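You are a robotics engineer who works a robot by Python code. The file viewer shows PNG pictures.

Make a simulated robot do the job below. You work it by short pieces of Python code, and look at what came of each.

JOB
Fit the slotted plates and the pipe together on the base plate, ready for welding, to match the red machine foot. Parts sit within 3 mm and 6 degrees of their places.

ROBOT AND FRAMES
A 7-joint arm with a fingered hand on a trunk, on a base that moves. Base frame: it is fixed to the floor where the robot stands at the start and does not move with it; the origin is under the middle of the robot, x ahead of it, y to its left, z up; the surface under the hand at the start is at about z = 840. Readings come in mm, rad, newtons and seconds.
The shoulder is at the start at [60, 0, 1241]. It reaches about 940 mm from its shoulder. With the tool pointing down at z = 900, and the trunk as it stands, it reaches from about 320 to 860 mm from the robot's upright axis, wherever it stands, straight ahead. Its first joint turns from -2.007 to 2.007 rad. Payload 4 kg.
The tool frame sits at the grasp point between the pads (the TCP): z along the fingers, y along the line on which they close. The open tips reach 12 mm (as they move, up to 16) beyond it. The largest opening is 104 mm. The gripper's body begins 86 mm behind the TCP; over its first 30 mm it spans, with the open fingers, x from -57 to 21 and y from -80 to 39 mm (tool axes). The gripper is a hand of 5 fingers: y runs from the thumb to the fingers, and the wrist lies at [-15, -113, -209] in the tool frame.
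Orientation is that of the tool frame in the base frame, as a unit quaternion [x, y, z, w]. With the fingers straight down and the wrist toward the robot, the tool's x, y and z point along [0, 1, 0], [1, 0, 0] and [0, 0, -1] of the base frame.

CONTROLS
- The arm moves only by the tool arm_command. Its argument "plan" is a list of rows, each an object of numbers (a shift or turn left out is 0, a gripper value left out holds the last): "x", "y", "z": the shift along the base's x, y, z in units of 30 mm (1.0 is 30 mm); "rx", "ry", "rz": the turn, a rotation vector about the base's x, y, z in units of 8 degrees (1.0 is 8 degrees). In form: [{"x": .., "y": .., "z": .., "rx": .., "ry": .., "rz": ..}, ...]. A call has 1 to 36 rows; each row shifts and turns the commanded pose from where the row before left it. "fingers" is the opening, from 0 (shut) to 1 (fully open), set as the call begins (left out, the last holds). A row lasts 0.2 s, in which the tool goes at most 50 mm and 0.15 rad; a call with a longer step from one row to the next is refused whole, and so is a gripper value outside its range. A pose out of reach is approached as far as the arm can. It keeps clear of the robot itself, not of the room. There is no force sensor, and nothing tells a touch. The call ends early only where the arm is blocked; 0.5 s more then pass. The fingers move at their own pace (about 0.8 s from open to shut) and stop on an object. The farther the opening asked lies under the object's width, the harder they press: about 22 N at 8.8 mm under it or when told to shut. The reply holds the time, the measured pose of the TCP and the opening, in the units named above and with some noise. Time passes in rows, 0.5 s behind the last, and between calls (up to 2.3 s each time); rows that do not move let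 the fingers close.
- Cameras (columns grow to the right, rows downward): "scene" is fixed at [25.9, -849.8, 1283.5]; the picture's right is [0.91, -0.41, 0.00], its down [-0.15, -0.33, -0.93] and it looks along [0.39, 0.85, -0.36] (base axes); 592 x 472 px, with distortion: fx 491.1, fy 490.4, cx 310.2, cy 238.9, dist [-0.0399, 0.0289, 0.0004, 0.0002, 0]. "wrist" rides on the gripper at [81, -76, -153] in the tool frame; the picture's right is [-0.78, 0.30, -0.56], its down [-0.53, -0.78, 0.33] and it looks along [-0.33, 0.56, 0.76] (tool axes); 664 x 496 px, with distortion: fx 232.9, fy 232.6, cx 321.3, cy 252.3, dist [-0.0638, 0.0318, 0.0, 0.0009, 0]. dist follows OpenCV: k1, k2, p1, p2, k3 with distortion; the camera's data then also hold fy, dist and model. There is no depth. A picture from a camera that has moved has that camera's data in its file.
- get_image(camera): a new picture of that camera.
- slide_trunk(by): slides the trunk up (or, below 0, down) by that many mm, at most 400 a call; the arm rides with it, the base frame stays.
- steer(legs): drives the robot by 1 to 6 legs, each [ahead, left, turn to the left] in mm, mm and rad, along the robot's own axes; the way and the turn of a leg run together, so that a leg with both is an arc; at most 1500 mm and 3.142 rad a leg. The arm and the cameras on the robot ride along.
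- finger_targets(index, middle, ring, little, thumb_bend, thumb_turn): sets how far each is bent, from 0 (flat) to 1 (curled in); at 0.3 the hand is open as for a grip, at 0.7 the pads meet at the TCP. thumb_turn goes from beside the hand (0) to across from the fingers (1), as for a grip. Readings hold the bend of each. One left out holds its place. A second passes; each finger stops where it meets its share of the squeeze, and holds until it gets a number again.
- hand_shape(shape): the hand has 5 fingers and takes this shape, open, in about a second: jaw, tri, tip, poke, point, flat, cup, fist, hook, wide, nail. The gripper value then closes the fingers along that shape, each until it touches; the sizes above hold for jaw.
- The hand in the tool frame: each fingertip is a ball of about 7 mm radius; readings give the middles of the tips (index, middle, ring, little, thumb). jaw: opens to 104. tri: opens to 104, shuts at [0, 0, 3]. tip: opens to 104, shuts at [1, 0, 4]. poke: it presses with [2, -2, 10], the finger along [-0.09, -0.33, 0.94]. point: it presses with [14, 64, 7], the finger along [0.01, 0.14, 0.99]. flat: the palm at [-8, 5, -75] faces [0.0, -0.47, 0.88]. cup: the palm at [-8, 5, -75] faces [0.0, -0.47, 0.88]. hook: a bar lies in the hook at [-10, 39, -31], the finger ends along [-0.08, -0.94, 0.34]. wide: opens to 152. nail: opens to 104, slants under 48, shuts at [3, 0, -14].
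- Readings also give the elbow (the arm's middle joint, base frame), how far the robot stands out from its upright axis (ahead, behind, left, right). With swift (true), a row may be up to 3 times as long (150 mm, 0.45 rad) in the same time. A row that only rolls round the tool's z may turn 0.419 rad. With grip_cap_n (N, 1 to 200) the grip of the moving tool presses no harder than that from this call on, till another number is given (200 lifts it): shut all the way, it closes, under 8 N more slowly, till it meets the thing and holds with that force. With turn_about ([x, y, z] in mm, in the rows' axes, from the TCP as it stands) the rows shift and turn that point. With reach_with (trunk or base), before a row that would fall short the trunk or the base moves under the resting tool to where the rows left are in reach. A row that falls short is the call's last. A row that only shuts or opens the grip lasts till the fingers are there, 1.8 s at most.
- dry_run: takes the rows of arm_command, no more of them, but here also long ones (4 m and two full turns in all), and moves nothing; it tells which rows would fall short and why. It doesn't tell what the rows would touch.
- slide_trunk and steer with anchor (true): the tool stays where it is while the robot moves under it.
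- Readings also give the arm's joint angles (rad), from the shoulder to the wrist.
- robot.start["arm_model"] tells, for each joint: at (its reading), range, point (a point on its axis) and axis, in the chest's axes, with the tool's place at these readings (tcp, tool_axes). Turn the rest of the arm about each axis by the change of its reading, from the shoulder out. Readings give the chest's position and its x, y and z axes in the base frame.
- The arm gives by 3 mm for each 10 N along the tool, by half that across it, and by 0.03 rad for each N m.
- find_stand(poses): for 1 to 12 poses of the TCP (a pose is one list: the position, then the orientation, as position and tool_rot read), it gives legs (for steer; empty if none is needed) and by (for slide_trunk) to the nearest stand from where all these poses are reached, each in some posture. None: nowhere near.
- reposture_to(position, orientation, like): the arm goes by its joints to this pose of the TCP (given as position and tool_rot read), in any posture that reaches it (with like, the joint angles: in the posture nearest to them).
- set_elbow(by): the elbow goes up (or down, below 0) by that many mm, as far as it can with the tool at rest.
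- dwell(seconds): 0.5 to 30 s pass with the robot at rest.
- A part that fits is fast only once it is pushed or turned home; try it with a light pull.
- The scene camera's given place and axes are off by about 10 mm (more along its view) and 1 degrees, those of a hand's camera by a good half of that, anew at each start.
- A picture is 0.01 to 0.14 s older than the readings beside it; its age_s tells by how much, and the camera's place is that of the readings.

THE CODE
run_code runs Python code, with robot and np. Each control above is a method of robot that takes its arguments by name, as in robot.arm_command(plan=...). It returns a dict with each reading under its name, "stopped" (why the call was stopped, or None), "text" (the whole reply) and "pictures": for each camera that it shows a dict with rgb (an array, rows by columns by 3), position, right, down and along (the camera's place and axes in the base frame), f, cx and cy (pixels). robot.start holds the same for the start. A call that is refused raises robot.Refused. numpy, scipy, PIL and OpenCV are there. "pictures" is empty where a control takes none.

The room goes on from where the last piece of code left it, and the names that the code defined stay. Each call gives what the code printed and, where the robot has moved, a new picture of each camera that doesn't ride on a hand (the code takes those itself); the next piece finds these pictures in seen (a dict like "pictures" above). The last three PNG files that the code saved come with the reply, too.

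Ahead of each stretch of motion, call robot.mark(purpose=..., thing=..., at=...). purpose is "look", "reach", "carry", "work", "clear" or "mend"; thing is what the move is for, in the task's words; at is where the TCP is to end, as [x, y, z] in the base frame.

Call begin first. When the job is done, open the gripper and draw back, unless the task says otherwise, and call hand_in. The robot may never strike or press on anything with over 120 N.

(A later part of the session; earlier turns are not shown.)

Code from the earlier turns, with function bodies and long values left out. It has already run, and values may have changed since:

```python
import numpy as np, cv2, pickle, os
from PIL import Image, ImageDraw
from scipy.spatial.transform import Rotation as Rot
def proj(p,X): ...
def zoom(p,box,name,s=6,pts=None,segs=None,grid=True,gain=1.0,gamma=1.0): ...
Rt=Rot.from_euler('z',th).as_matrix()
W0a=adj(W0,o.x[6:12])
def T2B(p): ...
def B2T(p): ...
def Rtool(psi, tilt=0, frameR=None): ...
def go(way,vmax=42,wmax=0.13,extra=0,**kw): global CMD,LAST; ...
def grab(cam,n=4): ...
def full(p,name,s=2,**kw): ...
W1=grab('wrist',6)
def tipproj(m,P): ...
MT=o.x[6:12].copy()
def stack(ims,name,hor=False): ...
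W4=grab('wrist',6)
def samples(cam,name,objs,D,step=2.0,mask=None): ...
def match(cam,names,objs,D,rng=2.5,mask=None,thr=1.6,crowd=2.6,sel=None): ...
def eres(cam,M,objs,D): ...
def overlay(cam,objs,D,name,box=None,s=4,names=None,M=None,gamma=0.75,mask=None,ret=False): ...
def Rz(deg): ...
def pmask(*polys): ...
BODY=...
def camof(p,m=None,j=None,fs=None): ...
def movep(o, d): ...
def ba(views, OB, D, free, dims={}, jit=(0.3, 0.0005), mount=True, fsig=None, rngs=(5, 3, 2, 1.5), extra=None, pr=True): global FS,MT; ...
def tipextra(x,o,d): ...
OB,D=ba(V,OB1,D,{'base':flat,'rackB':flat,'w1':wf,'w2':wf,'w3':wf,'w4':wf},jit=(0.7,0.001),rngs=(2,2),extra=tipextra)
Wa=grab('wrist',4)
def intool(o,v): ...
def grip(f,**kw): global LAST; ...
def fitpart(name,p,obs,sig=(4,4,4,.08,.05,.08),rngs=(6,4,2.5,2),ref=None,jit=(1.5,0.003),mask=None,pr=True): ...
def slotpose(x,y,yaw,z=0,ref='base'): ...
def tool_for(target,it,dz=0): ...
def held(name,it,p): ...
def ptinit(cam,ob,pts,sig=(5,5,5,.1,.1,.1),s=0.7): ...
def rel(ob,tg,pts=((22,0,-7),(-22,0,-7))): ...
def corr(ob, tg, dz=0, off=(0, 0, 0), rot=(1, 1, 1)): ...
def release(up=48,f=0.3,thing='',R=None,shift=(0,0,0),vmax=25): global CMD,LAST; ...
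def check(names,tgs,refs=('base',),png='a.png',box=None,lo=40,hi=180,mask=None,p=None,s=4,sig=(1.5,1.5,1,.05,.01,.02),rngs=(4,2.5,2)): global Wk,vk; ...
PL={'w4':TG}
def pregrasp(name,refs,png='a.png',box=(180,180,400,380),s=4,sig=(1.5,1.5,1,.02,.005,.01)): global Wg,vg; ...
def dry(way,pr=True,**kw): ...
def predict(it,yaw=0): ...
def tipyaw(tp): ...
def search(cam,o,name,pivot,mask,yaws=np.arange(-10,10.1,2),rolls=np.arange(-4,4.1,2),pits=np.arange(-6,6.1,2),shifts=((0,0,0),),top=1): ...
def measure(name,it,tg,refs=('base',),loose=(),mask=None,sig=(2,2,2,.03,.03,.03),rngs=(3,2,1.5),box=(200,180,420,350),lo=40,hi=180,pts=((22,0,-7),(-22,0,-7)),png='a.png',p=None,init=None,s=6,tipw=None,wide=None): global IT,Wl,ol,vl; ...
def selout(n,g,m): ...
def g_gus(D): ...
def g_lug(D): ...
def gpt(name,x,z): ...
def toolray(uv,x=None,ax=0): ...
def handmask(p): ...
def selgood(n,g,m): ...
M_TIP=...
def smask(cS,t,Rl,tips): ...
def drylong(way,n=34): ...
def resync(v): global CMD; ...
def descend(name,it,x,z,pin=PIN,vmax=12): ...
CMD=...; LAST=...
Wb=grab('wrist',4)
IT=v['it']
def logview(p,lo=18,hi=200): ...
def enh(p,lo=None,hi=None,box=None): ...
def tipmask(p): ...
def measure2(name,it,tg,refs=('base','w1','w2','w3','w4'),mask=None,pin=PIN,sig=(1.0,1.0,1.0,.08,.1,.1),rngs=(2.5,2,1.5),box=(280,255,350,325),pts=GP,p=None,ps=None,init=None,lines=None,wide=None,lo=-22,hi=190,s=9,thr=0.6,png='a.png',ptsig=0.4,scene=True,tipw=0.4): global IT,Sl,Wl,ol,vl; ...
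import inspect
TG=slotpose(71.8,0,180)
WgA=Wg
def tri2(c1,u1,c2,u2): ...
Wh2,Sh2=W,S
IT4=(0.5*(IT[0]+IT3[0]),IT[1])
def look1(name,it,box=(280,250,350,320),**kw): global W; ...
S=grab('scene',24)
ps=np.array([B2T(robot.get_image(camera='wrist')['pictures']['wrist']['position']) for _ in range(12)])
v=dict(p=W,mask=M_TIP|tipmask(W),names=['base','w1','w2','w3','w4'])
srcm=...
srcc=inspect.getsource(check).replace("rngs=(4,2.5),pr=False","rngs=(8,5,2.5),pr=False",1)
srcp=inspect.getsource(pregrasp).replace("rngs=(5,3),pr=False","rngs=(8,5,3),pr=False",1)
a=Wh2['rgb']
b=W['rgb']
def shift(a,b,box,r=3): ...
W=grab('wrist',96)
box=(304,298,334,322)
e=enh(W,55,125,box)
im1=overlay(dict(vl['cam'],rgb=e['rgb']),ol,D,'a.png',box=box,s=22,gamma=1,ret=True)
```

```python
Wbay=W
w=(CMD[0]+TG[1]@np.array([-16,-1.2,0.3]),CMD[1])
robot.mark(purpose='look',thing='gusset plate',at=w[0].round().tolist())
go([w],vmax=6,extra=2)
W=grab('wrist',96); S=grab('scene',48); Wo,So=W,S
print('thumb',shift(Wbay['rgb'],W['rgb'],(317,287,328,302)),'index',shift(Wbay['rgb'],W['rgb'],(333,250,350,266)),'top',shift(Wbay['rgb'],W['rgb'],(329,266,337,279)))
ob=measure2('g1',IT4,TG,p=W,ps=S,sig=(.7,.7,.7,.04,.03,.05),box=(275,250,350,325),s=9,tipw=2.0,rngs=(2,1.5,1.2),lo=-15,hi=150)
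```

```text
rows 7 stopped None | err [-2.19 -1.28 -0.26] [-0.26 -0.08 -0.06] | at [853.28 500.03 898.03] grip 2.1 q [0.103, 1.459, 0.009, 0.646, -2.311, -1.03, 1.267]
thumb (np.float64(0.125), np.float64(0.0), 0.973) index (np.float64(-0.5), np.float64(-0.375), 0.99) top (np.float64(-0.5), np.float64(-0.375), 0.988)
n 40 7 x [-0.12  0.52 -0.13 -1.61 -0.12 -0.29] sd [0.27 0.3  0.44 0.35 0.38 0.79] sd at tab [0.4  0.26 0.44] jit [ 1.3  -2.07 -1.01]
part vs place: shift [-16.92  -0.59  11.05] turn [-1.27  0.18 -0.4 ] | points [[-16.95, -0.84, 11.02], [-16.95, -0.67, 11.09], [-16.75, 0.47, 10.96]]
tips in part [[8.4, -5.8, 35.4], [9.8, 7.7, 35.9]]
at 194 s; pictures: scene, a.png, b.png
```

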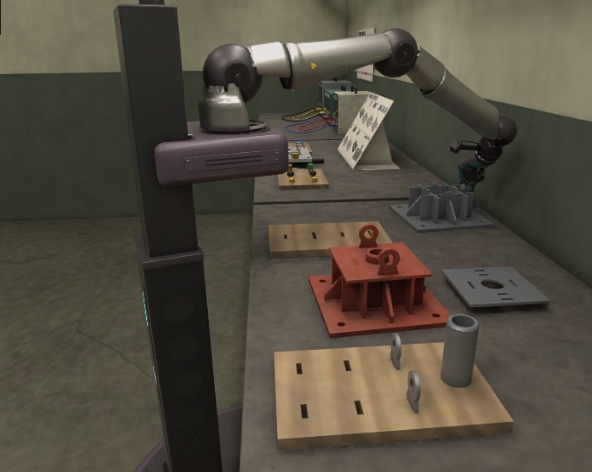

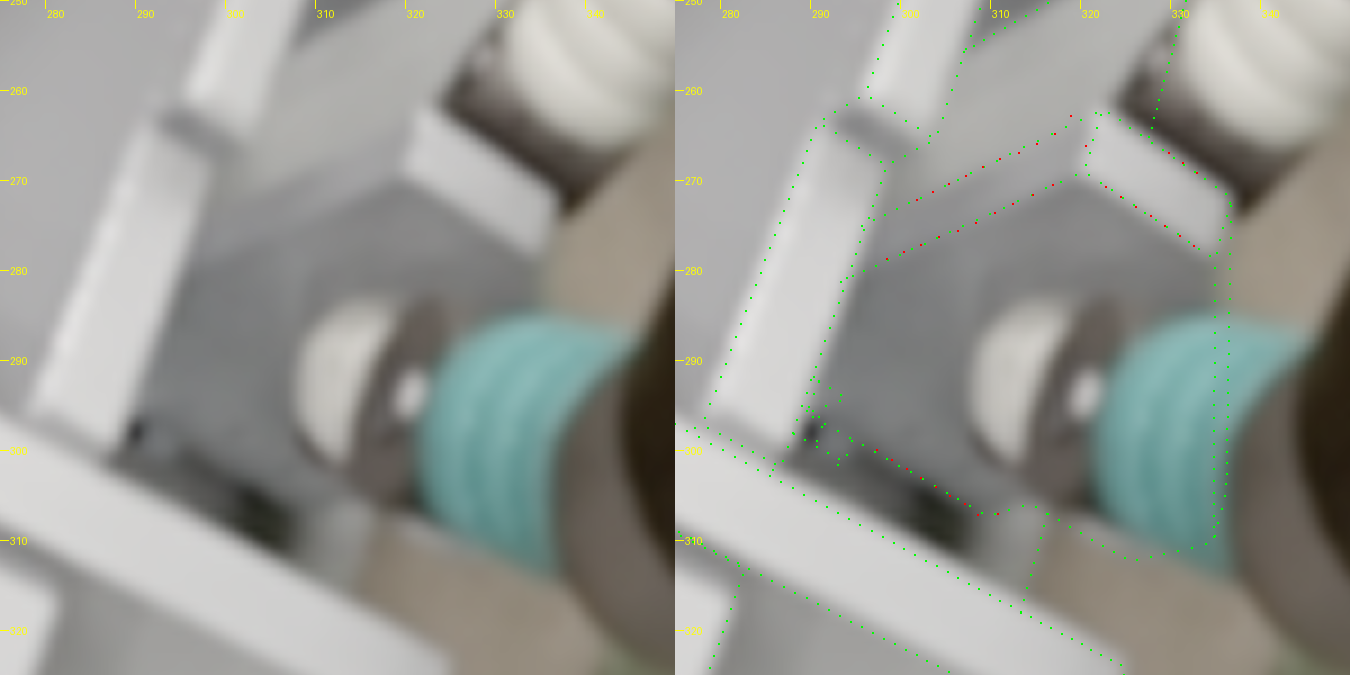

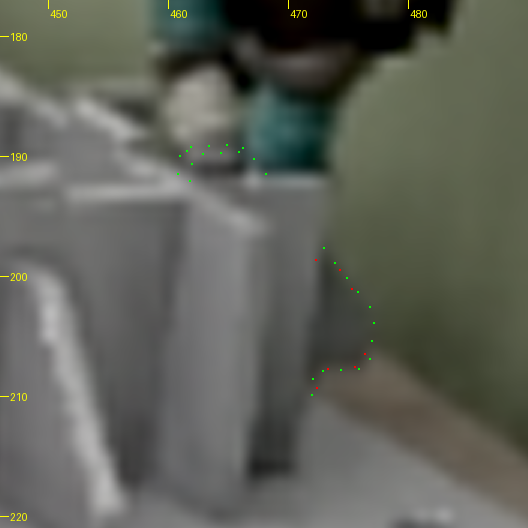

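```python
IT5=IT
TGp=(TG[0]+TG[1]@np.array([-0.2,0,0]),TG[1]@Rot.from_euler('y',-1.3,degrees=True).as_matrix())
w=corr(ob,TGp,dz=10.3,off=(-0.2,0,0),rot=(0.5,1,0.5))
robot.mark(purpose='carry',thing='gusset plate',at=(w[0]-[0,0,10]).round().tolist())
go([w],vmax=5,extra=2)
ob=look1('g1',IT5)
def sh3(a,b): print('thumb',shift(a['rgb'],b['rgb'],(317,287,328,302)),'index',shift(a['rgb'],b['rgb'],(333,250,350,266)),'top',shift(a['rgb'],b['rgb'],(329,266,337,279)))
sh3(Wo,W)
```

```text
rows 7 stopped None | err [-1.27 -1.44 -1.77] [0.04 0.08 0.19] | at [838.82 498.11 895.93] grip 2.1 q [0.098, 1.429, 0.005, 0.71, -2.306, -1.028, 1.258]
n 11 0 x [ 0.01 -0.02  0.02 -0.01 -0.    0.  ] sd [0.36 0.23 0.32 0.22 0.23 0.23] sd at tab [0.38 0.28 0.32] jit [ 0.97 -1.57  0.21]
part vs place: shift [-1.  -0.6 10. ] turn [-0.97 -1.43  0.02] | points [[-0.81, -0.72, 10.31], [-0.8, -0.73, 9.71], [-2.4, 0.37, 10.63]]
tips in part [[8.4, -5.8, 35.4], [9.1, 7.9, 36.2]]
thumb (np.float64(-0.25), np.float64(-0.125), 0.944) index (np.float64(0.625), np.float64(0.375), 0.988) top (np.float64(0.0), np.float64(0.0), 0.99)
at 196 s; pictures: scene, a.png
```

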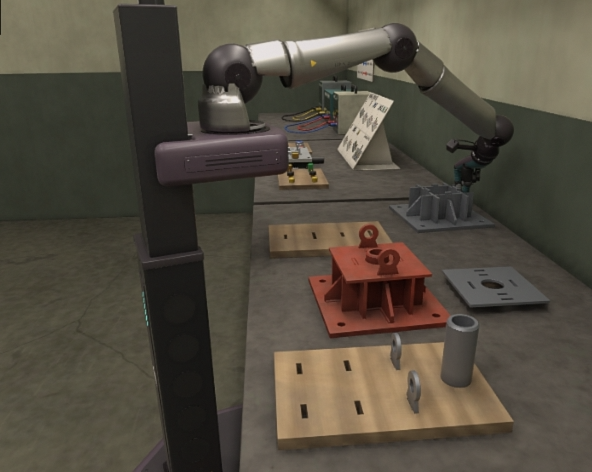

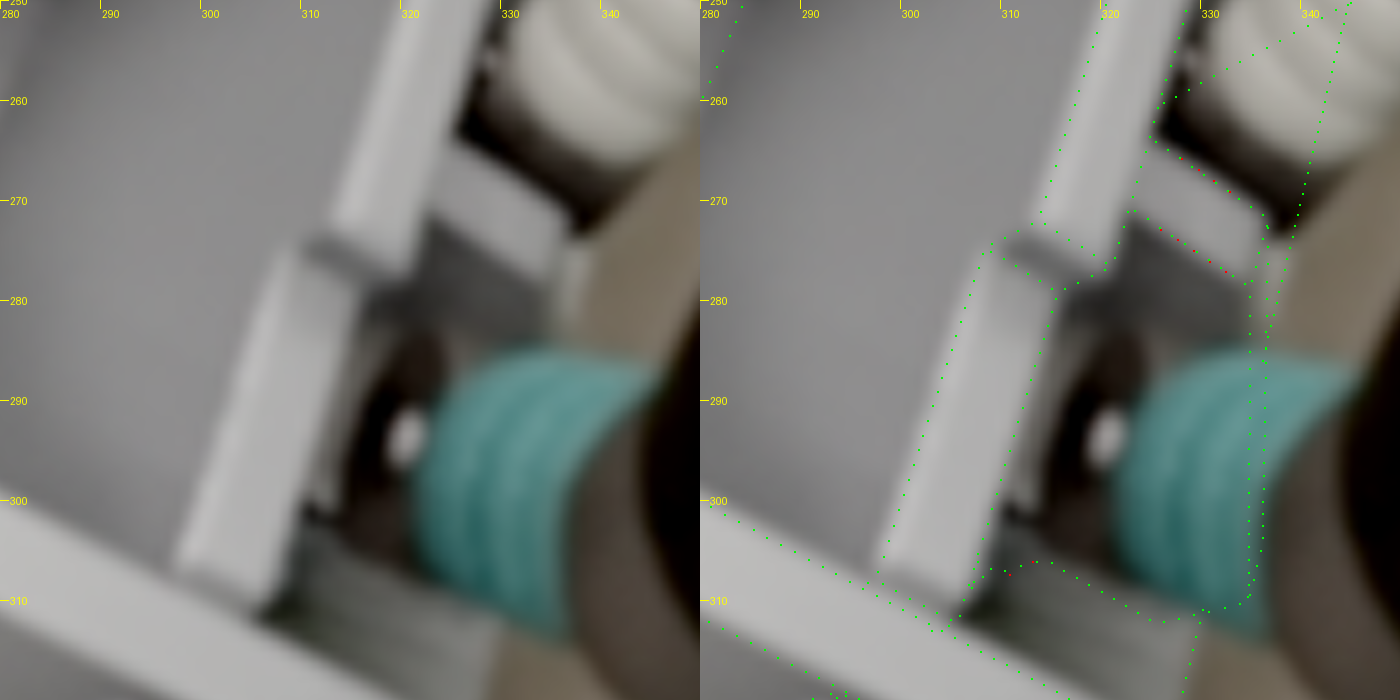

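```python
def taberr(ob,tg=None,pt=(0,0,-7.8)):
    P,R=tg or TG; return (ob[1]+ob[2]@np.array(pt)-P)@R-np.array(pt)
go([(CMD[0]+TG[1]@np.array([0.65,0.7,-1.3]),CMD[1])],vmax=1,extra=1)
ob=look1('g1',IT5); e=taberr(ob); print(e); sh3(Wo,W)
if abs(e[0]+0.15)<0.5 and abs(e[1])<0.45:
    go([(CMD[0]+TG[1]@np.array([-(e[0]+0.15)*0.5,-e[1]*0.5,-3.2]),CMD[1])],vmax=1.2,extra=1)
    ob=look1('g1',IT5,png='b.png'); e=taberr(ob); print(e); sh3(Wo,W)
```

```text
rows 3 stopped None | err [-1.38 -1.17 -0.79] [0.12 0.2  0.27] | at [838.13 497.62 895.61] grip 2.1 q [0.099, 1.429, 0.005, 0.717, -2.304, -1.026, 1.251]
n 7 0 x [-0.    0.06 -0.02 -0.02 -0.   -0.  ] sd [0.4  0.25 0.33 0.23 0.23 0.23] sd at tab [0.43 0.32 0.34] jit [ 0.19 -1.72 -1.1 ]
part vs place: shift [0.17 0.35 8.3 ] turn [-0.96 -1.43  0.04] | points [[0.36, 0.23, 8.6], [0.37, 0.21, 8.0], [-1.24, 1.32, 8.92]]
tips in part [[8.4, -5.9, 35.4], [9.1, 7.8, 36.2]]
[0.36 0.22 8.3 ]
thumb (np.float64(-0.125), np.float64(0.0), 0.961) index (np.float64(1.125), np.float64(0.625), 0.98) top (np.float64(0.375), np.float64(0.5), 0.977)
at 197 s; pictures: scene, a.png
```

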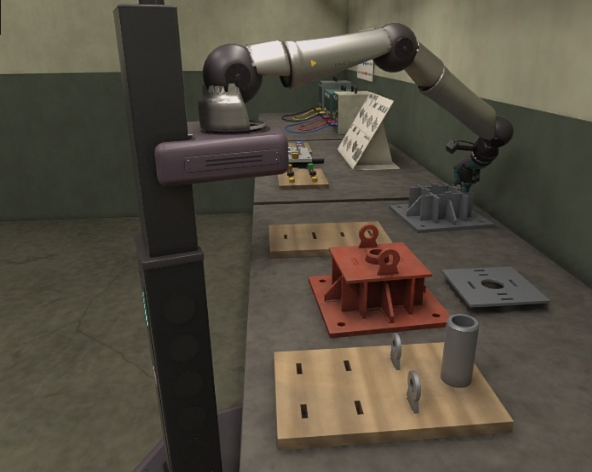

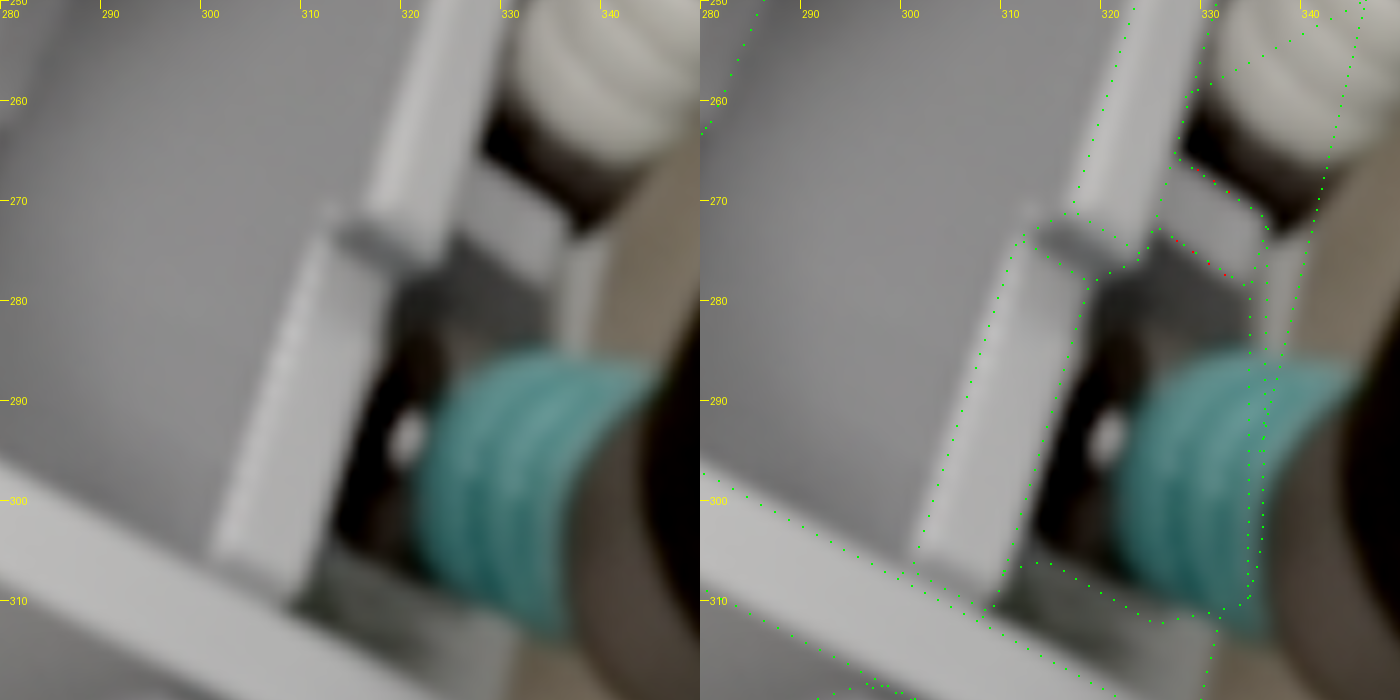

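```python
go([(CMD[0]+TG[1]@np.array([-0.35,-0.15,-3.2]),CMD[1])],vmax=1.2,extra=1)
ob=look1('g1',IT5); e=taberr(ob); print(e); sh3(Wo,W)
```

```text
rows 6 stopped None | err [-1.92 -2.18 -0.45] [0.06 0.17 0.25] | at [837.93 496.8  892.74] grip 2.1 q [0.098, 1.435, 0.003, 0.712, -2.304, -1.025, 1.251]
n 3 0 x [-0.   -0.09  0.07  0.01 -0.   -0.  ] sd [0.4  0.26 0.34 0.23 0.23 0.23] sd at tab [0.43 0.32 0.34] jit [ 0.2  -0.4  -0.98]
part vs place: shift [ 0.46 -0.4   5.64] turn [-0.9  -1.45  0.05] | points [[0.66, -0.51, 5.94], [0.67, -0.53, 5.34], [-0.96, 0.51, 6.27]]
tips in part [[8.4, -5.8, 35.3], [9.1, 8.0, 36.1]]
[ 0.66 -0.52  5.64]
thumb (np.float64(1.0), np.float64(0.375), 0.894) index (np.float64(1.75), np.float64(1.125), 0.969) top (np.float64(0.75), np.float64(0.375), 0.961)
at 198 s; pictures: scene, a.png
```

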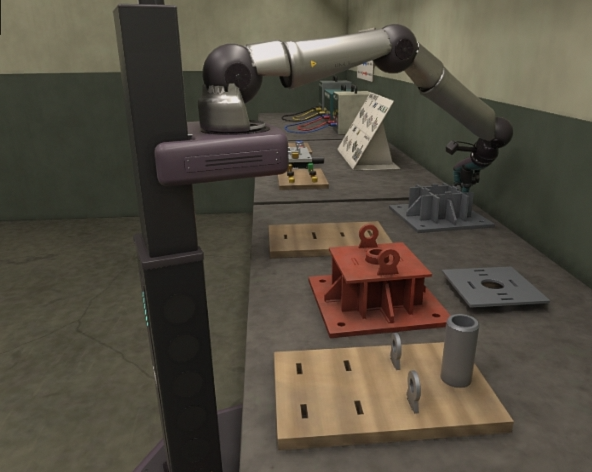

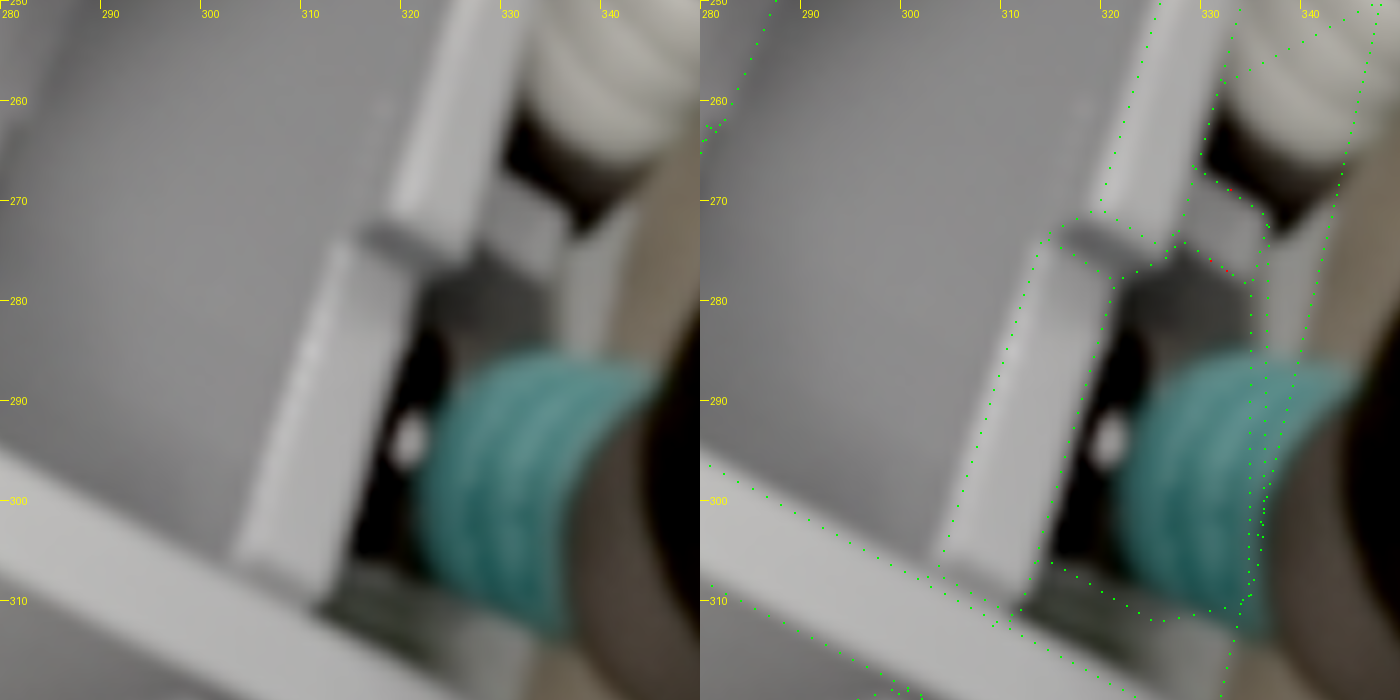

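```python
go([(CMD[0]+TG[1]@np.array([-0.5,0.2,-4.8]),CMD[1])],vmax=1.8,extra=1)
ob=look1('g1',IT5); e=taberr(ob); print(e)
```

```text
rows 6 stopped None | err [-2.23 -1.21  0.61] [0.09 0.09 0.31] | at [838.14 497.62 889.01] grip 2.1 q [0.098, 1.449, 0.003, 0.702, -2.3, -1.025, 1.25]
n 2 0 x [-0.   -0.1   0.07  0.01 -0.   -0.  ] sd [0.4  0.27 0.34 0.23 0.23 0.23] sd at tab [0.43 0.33 0.35] jit [ 0.22 -1.23 -1.65]
part vs place: shift [ 0.23 -0.26  1.15] turn [-0.89 -1.4   0.06] | points [[0.42, -0.36, 1.44], [0.42, -0.4, 0.86], [-1.15, 0.65, 1.76]]
tips in part [[8.4, -5.7, 35.3], [9.1, 8.0, 36.1]]
[ 0.42 -0.38  1.15]
at 199 s; pictures: scene, a.png
```

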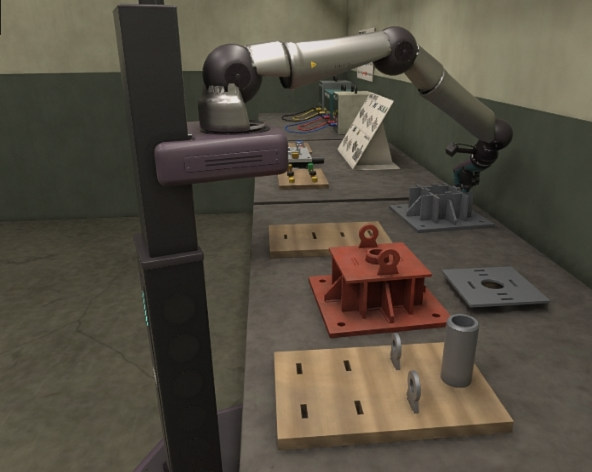

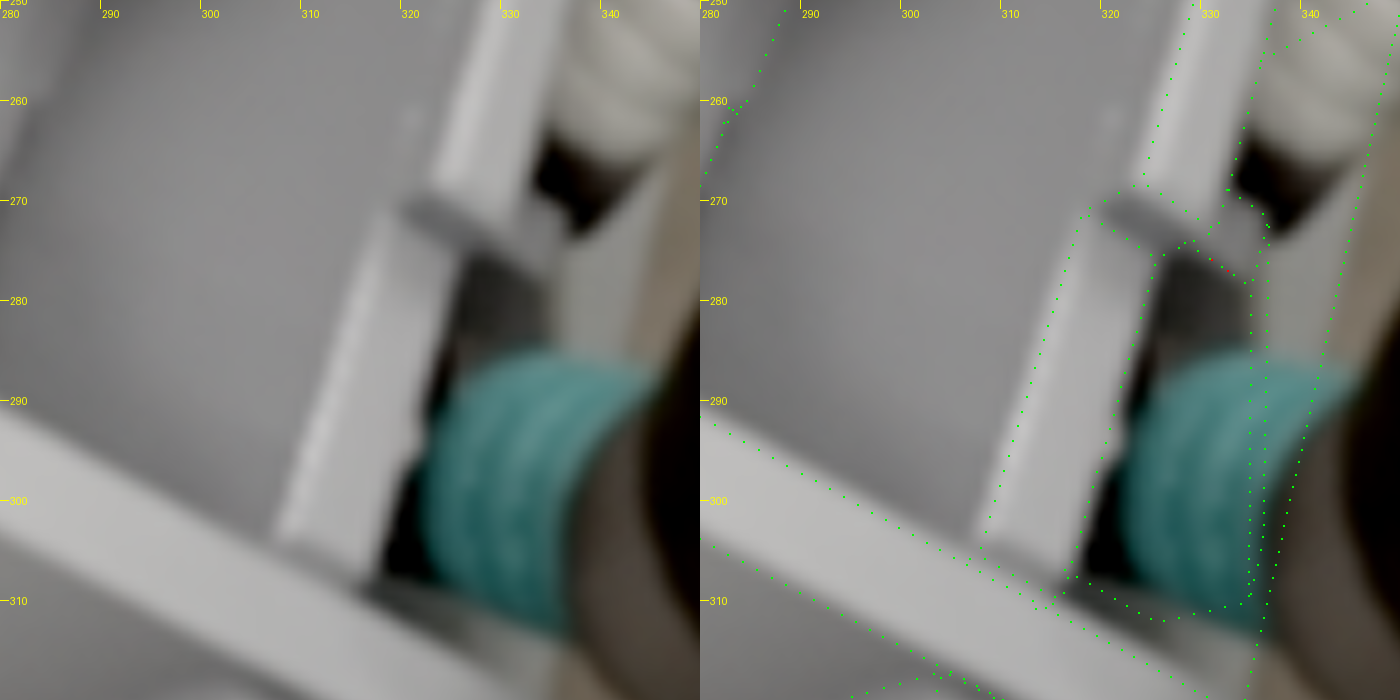

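```python
release(up=70,f=0.18,thing='gusset plate',vmax=22,shift=TG[1]@np.array([-3,0,0]))
OB['g1']=('gus',*TG); PL['g1']=TG
o=check(['g1'],[TG],refs=('base','w1','w2','w3','w4'),box=(230,230,350,350),s=8,sig=(1,1,2,.05,.03,.03),lo=20,hi=150)
Wtop=Wk; vtop=vk
full(Wk,'b.png')
```

```text
released None 19.4 [-2.55 -2.59  0.  ]
 view 0 {'base': 613, 'w1': 246, 'w2': 207, 'w3': 193, 'w4': 156, 'g1': 20} med 0.22 [-0.17 -0.49 -1.44] [ 0.23 -0.16  0.15]
  g1 [846.45 498.6  847.62] zyx [-173.84    0.21   -0.25] sd [0.74 0.77 1.39 1.16 1.03 1.38]
g1 part vs place: shift [-0.33 -0.17  0.86] turn [-0.25  0.21  0.26] | points [[-0.07, 0.14, 0.86]]
at 202 s; pictures: scene, a.png, b.png
```

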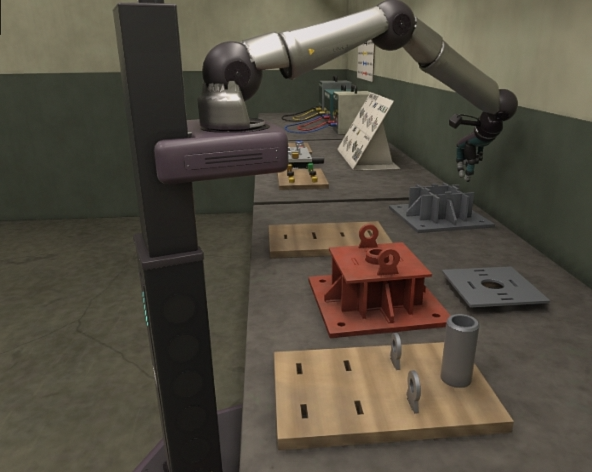

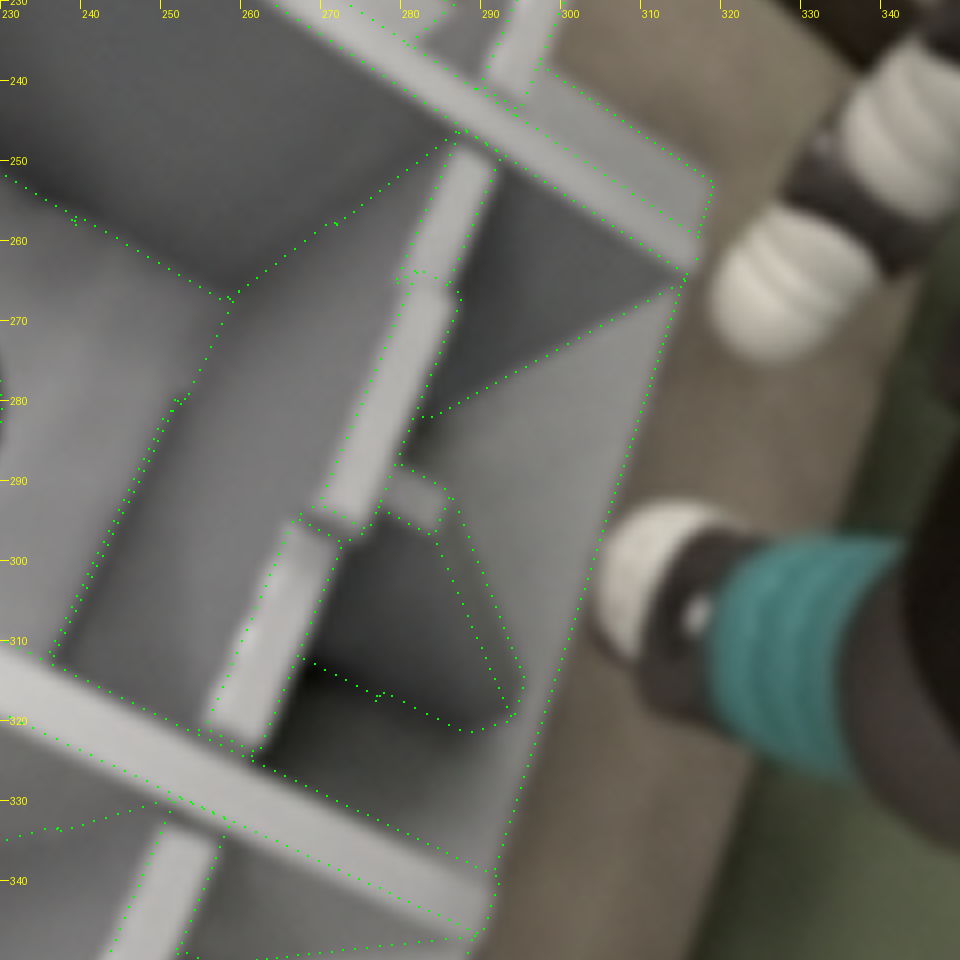

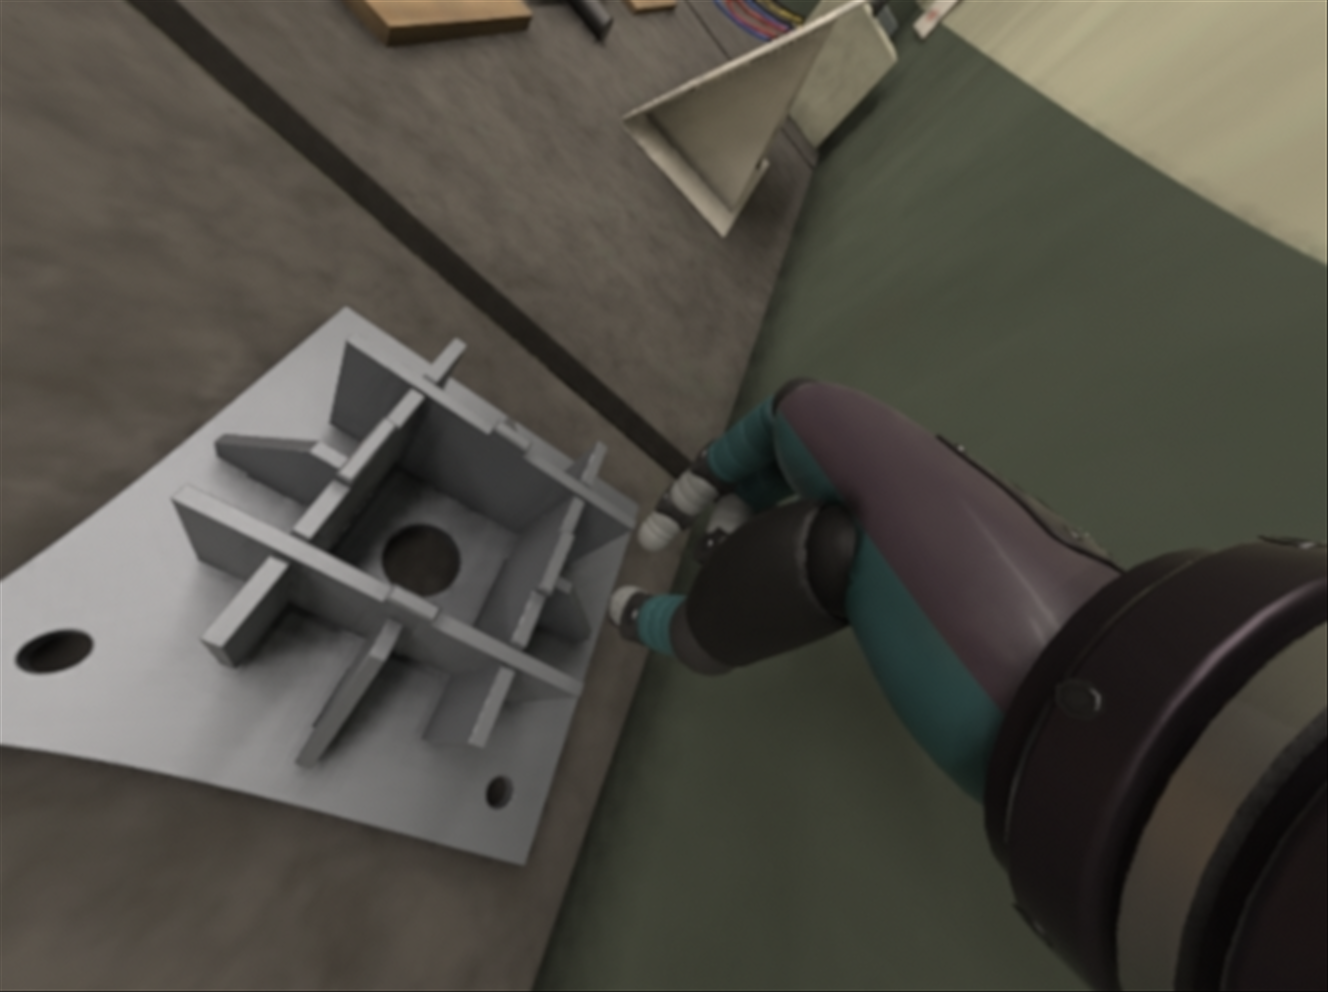

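```python
S=grab('scene',48)
zoom(S,(436,258,556,318),'a.png',s=11,gamma=0.6,gain=1.3)
cands={}
for nm,v in list(globals().items()):
    if isinstance(v,dict) and 'rgb' in v and 'position' in v and v['rgb'].shape[1]==664:
        try:
            c=camof(v); uv=proj(c,OB['top'][1])[0]; d=OB['top'][1]-c['position']
            if d@c['along']>0 and 0<uv[0]<664 and 0<uv[1]<496: cands[nm]=(uv.round().tolist(),round(np.linalg.norm(d)),round(np.degrees(np.arcsin(-d[2]/np.linalg.norm(d)))),B2T(c['position']).round().tolist())
        except Exception as ex: print(nm,ex)
for k,v in cands.items(): print(k,v)
```

```text
W0 ([272.0, 175.0], 604, 46, [328.0, -116.0, 1296.0])
W0a ([272.0, 174.0], 603, 46, [329.0, -116.0, 1296.0])
W1 ([352.0, 250.0], 555, 43, [342.0, 171.0, 1238.0])
W2 ([436.0, 205.0], 833, 22, [89.0, 473.0, 1167.0])
W2b ([436.0, 205.0], 833, 22, [89.0, 473.0, 1167.0])
c0 ([272.0, 169.0], 603, 46, [323.0, -120.0, 1289.0])
c1 ([353.0, 244.0], 552, 42, [337.0, 167.0, 1231.0])
c2 ([436.0, 200.0], 834, 21, [83.0, 470.0, 1160.0])
W3 ([452.0, 262.0], 763, 24, [264.0, 554.0, 1166.0])
W4 ([439.0, 297.0], 524, 28, [467.0, 409.0, 1108.0])
Wa ([468.0, 290.0], 503, 23, [462.0, 411.0, 1053.0])
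Wb ([255.0, 37.0], 470, 24, [319.0, -131.0, 1049.0])
Wg ([269.0, 31.0], 539, 24, [248.0, -124.0, 1075.0])
Wp ([277.0, 12.0], 528, 21, [247.0, -120.0, 1045.0])
WgA ([269.0, 31.0], 539, 24, [248.0, -124.0, 1075.0])
at 202 s; pictures: a.png
```

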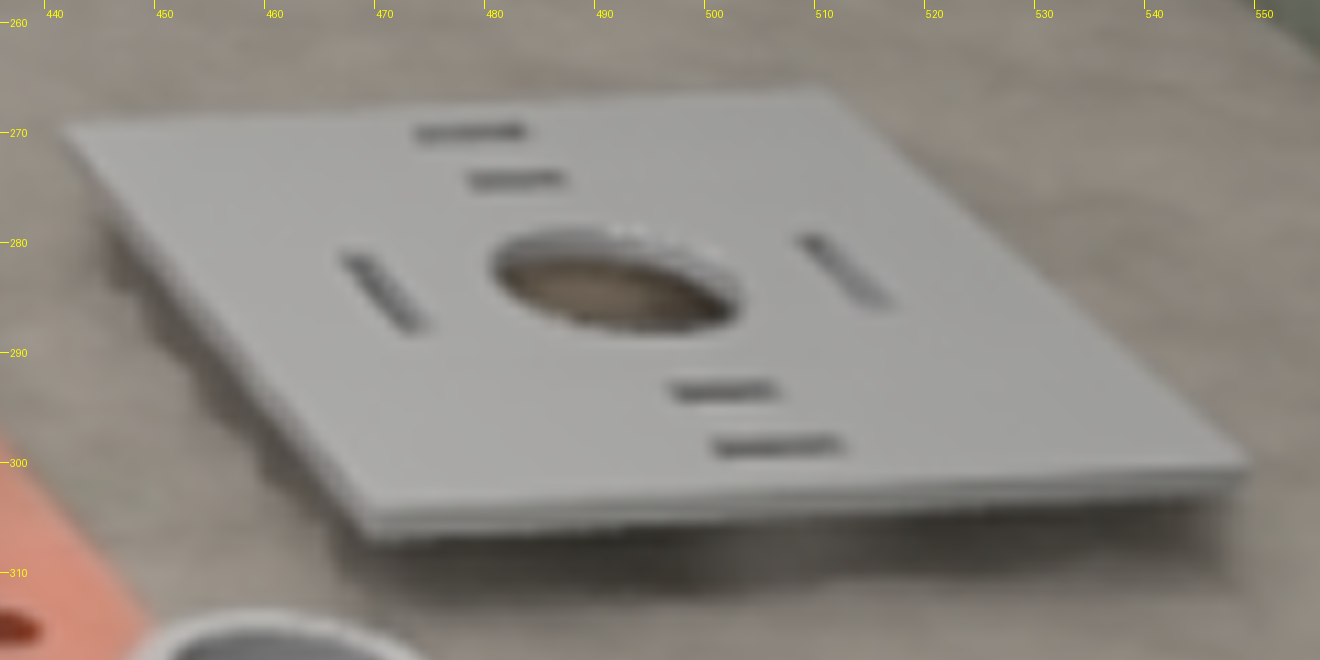

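```python
ims=[]
for p_,c in ((W0a,(272,174)),(W1,(352,250)),(W4,(439,297)),(WgA,(269,40))):
    zoom(p_,(c[0]-50,c[1]-40,c[0]+50,c[1]+40),'t.png',s=7,gamma=0.6); ims.append(Image.open('t.png').copy())
stack(ims[:2],'a.png',True); stack(ims[2:],'b.png',True)
print(S['rgb'][283:287,486:494].mean((0,1)),S['rgb'][312:316,520:530].mean((0,1)),S['rgb'][380:390,330:340].mean((0,1)),S['rgb'][307:310,520:530].mean((0,1)))
```

```text
[41.55 34.95 27.47] [61.37 57.   51.12] [166.65 137.66 102.36] [19.72 18.06 15.57]
at 202 s; pictures: t.png, a.png, b.png
```

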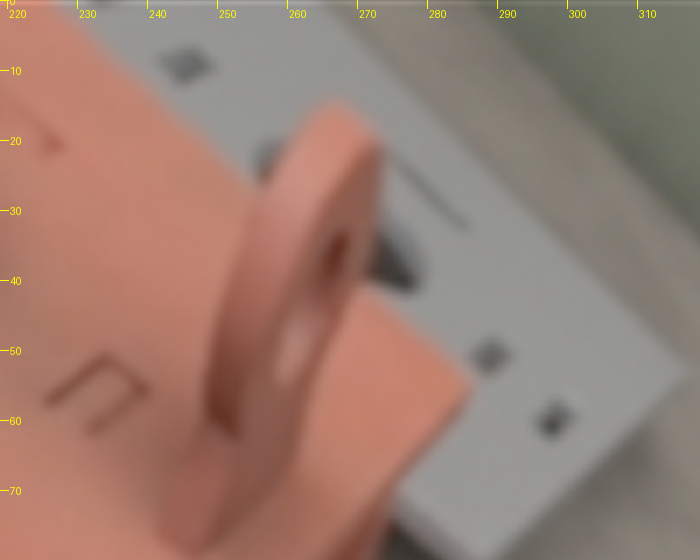

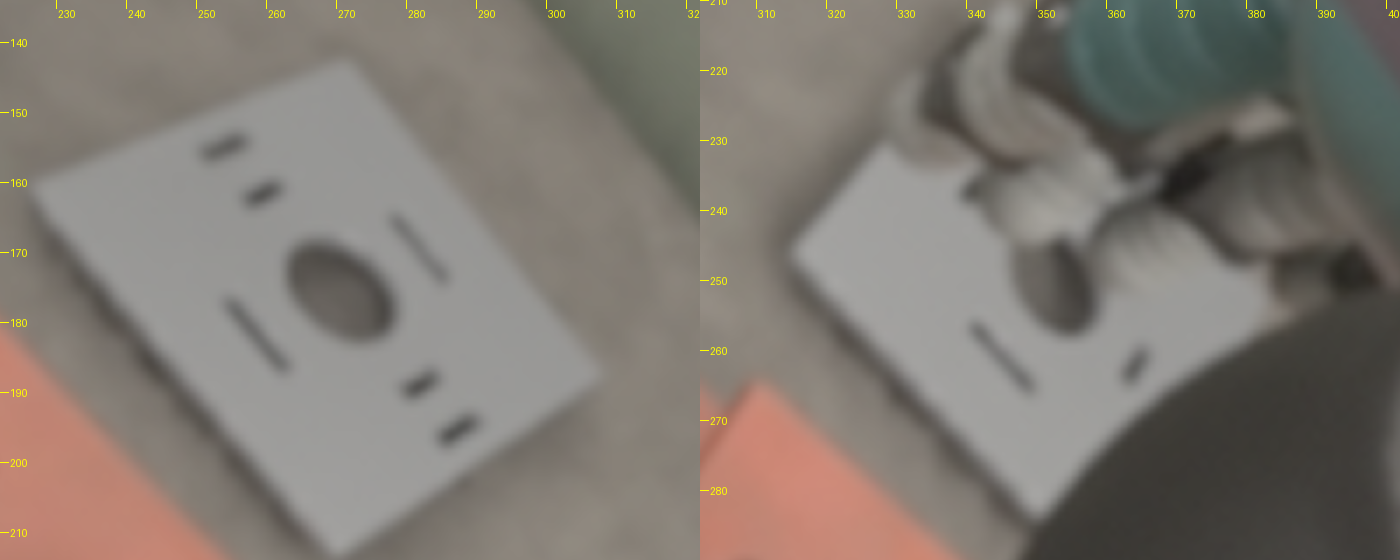

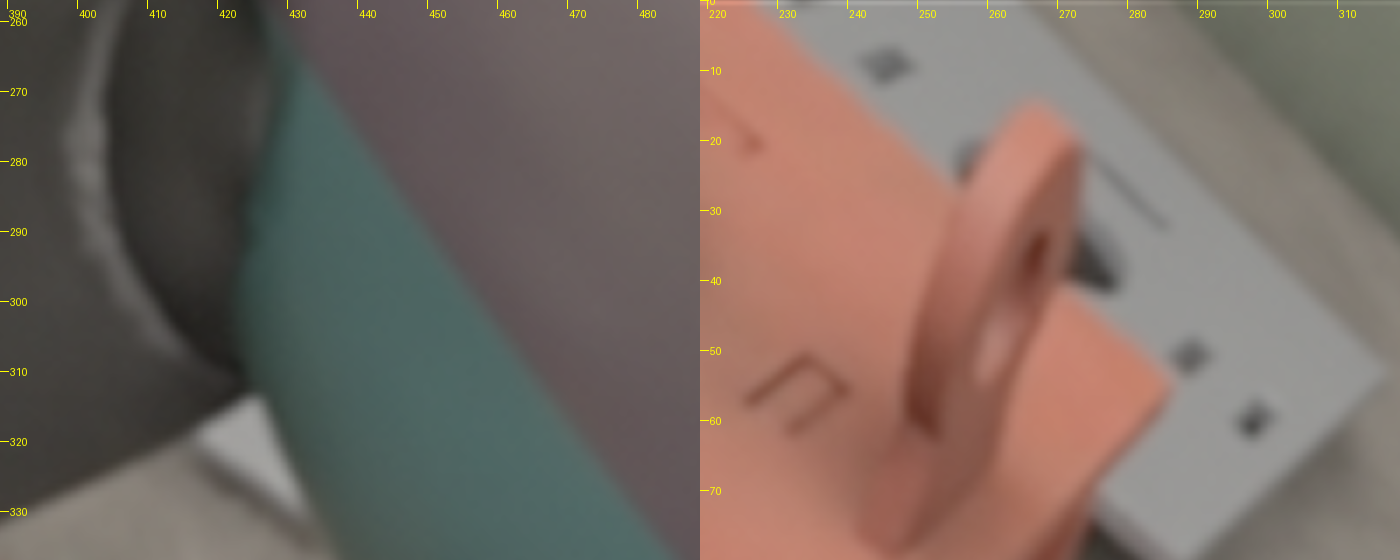

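```python
print(Wb['tips'],Wa['tips'])
Rtop=Rtool(0,0)@Rot.from_euler('x',-8,degrees=True).as_matrix()
print(Rt.T@Rtop)
ph=OB['top'][1]+OB['top'][2]@np.array([47,1.5,34.])
reach=[(CMD[0]+T2B(np.array([-12,-35,22.])),Rtool(88,0)),(T2B(np.array([790,230,985.])),Rtool(40,0)@Rot.from_euler('x',-4,degrees=True).as_matrix()),(ph+T2B(np.array([0,25,32.])),Rtool(4,0)@Rot.from_euler('x',-8,degrees=True).as_matrix()),(ph,Rtop)]
print(B2T(ph),B2T(OB['top'][2][:,0]))
TGt=slotpose(0,0,0,z=76)
pe=TGt[0]+TGt[1]@np.array([47,1.5,0]); Re=TGt[1]@OB['top'][2].T@Rtop
ok=dry(reach); drylong(reach+[(ph-[0,0,35],Rtop),(ph+[0,0,70],Rtop),(pe+[0,0,40],Re),(pe,Re)])
if ok:
    robot.mark(purpose='reach',thing='top plate',at=(ph-[0,0,34]).round().tolist())
    LAST=robot.hand_shape(shape='tri')
    go(reach,fingers=0.68,grip_cap_n=200)
    print(LAST['fingertips'],LAST['bend'])
    W=grab('wrist',12); S=grab('scene',24); full(W,'a.png')
    c=proj(camof(S),CMD[0])[0].astype(int); zoom(S,(c[0]-70,c[1]-70,c[0]+50,c[1]+40),'b.png',s=9,gamma=0.7,gain=1.2)
```

```text
[[  0.8   7.8   3.8]
 [ -9.5  -2.5 -52.9]
 [-24.5  -7.4 -59.7]
 [-35.3  -7.9 -65.9]
 [  0.   -8.2   2.7]] [[  9.1  24.3   3.9]
 [ -8.   24.1   4. ]
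 [-25.2  -6.9 -55.1]
 [-35.9  -7.5 -62.3]
 [ -0.2 -24.5   2.9]]
[[-0.    0.99  0.14]
 [ 1.   -0.    0.  ]
 [ 0.    0.14 -0.99]]
[766.98  25.81 892.78] [ 1. -0.  0.]
15 every row is in reach
31 31 every row is in reach
rows 15 stopped None | err [-1.26 -0.03  0.06] [-0.21  0.32  0.09] | at [765.72  25.78 892.83] grip 70.0 q [0.785, 1.087, -0.052, 1.655, -0.869, -0.489, 0.483]
[[7.9, 41.8, 3.3], [-9.3, 41.7, 3.8], [-24.6, -7.1, -56.4], [-36.0, -8.0, -62.0], [0.2, -43.2, 3.9]] [0.43, 0.43, 0.95, 0.96, 0.44, 0.99]
at 207 s; pictures: scene, a.png, b.png
```

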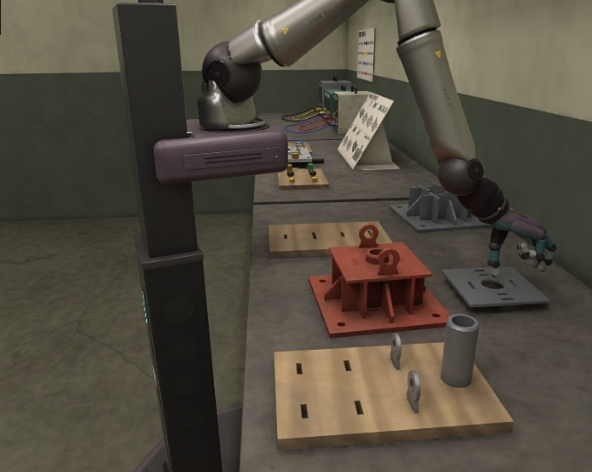

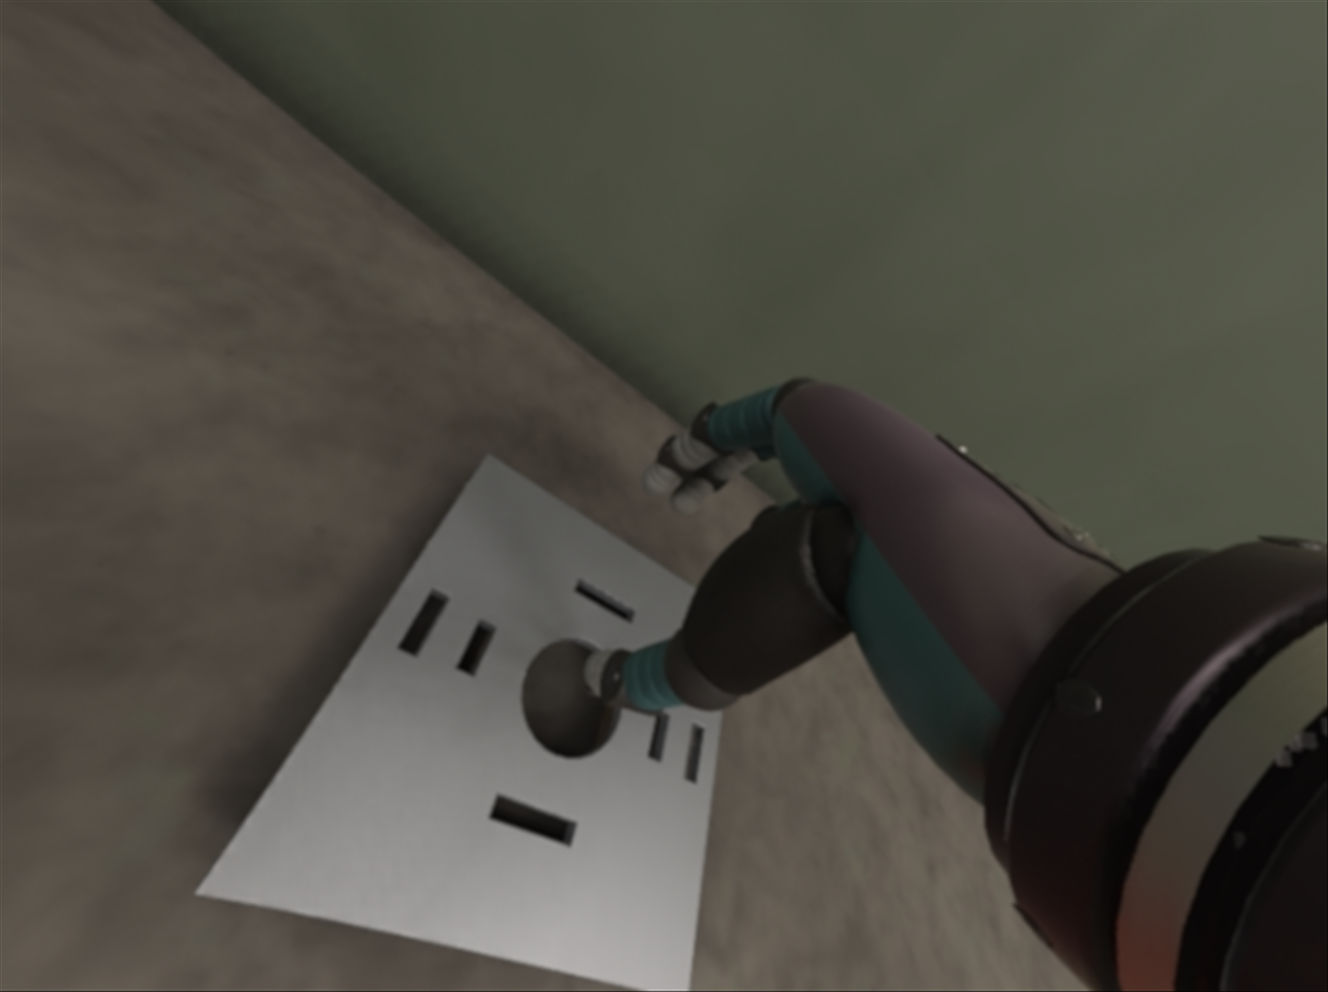

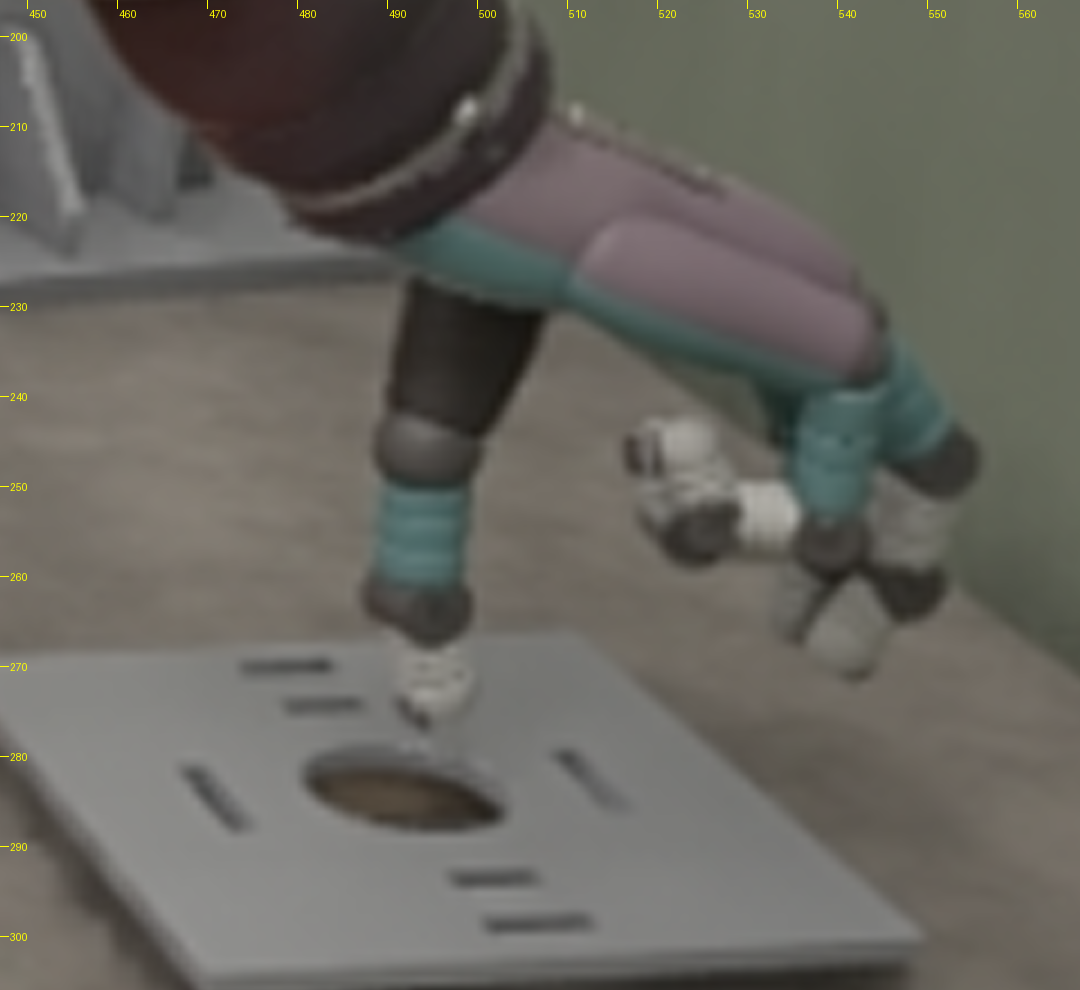

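```python
def trimask(p):
    tp=tipproj(MT,p['tips']); m=pmask(BODY,[(388,186),(345,202),(335,222),(350,245),(378,245),(376,252),(352,272),(340,300),(338,318),(345,350),(368,352),(425,318)])
    for i,k in ((0,(345,222)),(1,(360,235))): cv2.line(m,tuple(int(round(v)) for v in tp[i]),k,1,23)
    cv2.line(m,tuple(int(round(v)) for v in tp[4]),(345,int(tp[4][1]*0.55+330*0.45)),1,27)
    q=tp[4]+[12,3]; cv2.line(m,tuple(int(v) for v in q),(345,int(tp[4][1]*0.55+332*0.45)),1,40)
    return m
Wt0=W; vt0=dict(p=W,mask=trimask(W),names=['top']); ba([vt0],OB,D,{},jit=(3,0.01),mount=False,rngs=(8,5,3,2))
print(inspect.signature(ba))
it=intool(OB['top'],vt0); print('plate in tool',it[0],it[1].round(3))
print('tips in plate',((W['tips'][[0,1,4]]-it[0])@it[1]).round(1))
overlay(enh(vt0['cam'],10,150),OB,D,'a.png',box=(90,215,390,496),s=4,names=['top'],mask=vt0['mask'],gamma=0.8)
```

```text
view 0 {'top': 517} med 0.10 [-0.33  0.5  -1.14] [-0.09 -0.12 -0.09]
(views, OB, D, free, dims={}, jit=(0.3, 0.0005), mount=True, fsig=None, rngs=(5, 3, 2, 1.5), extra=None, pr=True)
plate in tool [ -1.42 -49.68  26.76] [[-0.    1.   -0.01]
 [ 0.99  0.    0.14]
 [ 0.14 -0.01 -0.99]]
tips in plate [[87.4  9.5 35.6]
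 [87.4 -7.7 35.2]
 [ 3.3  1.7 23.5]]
at 207 s; pictures: a.png
```

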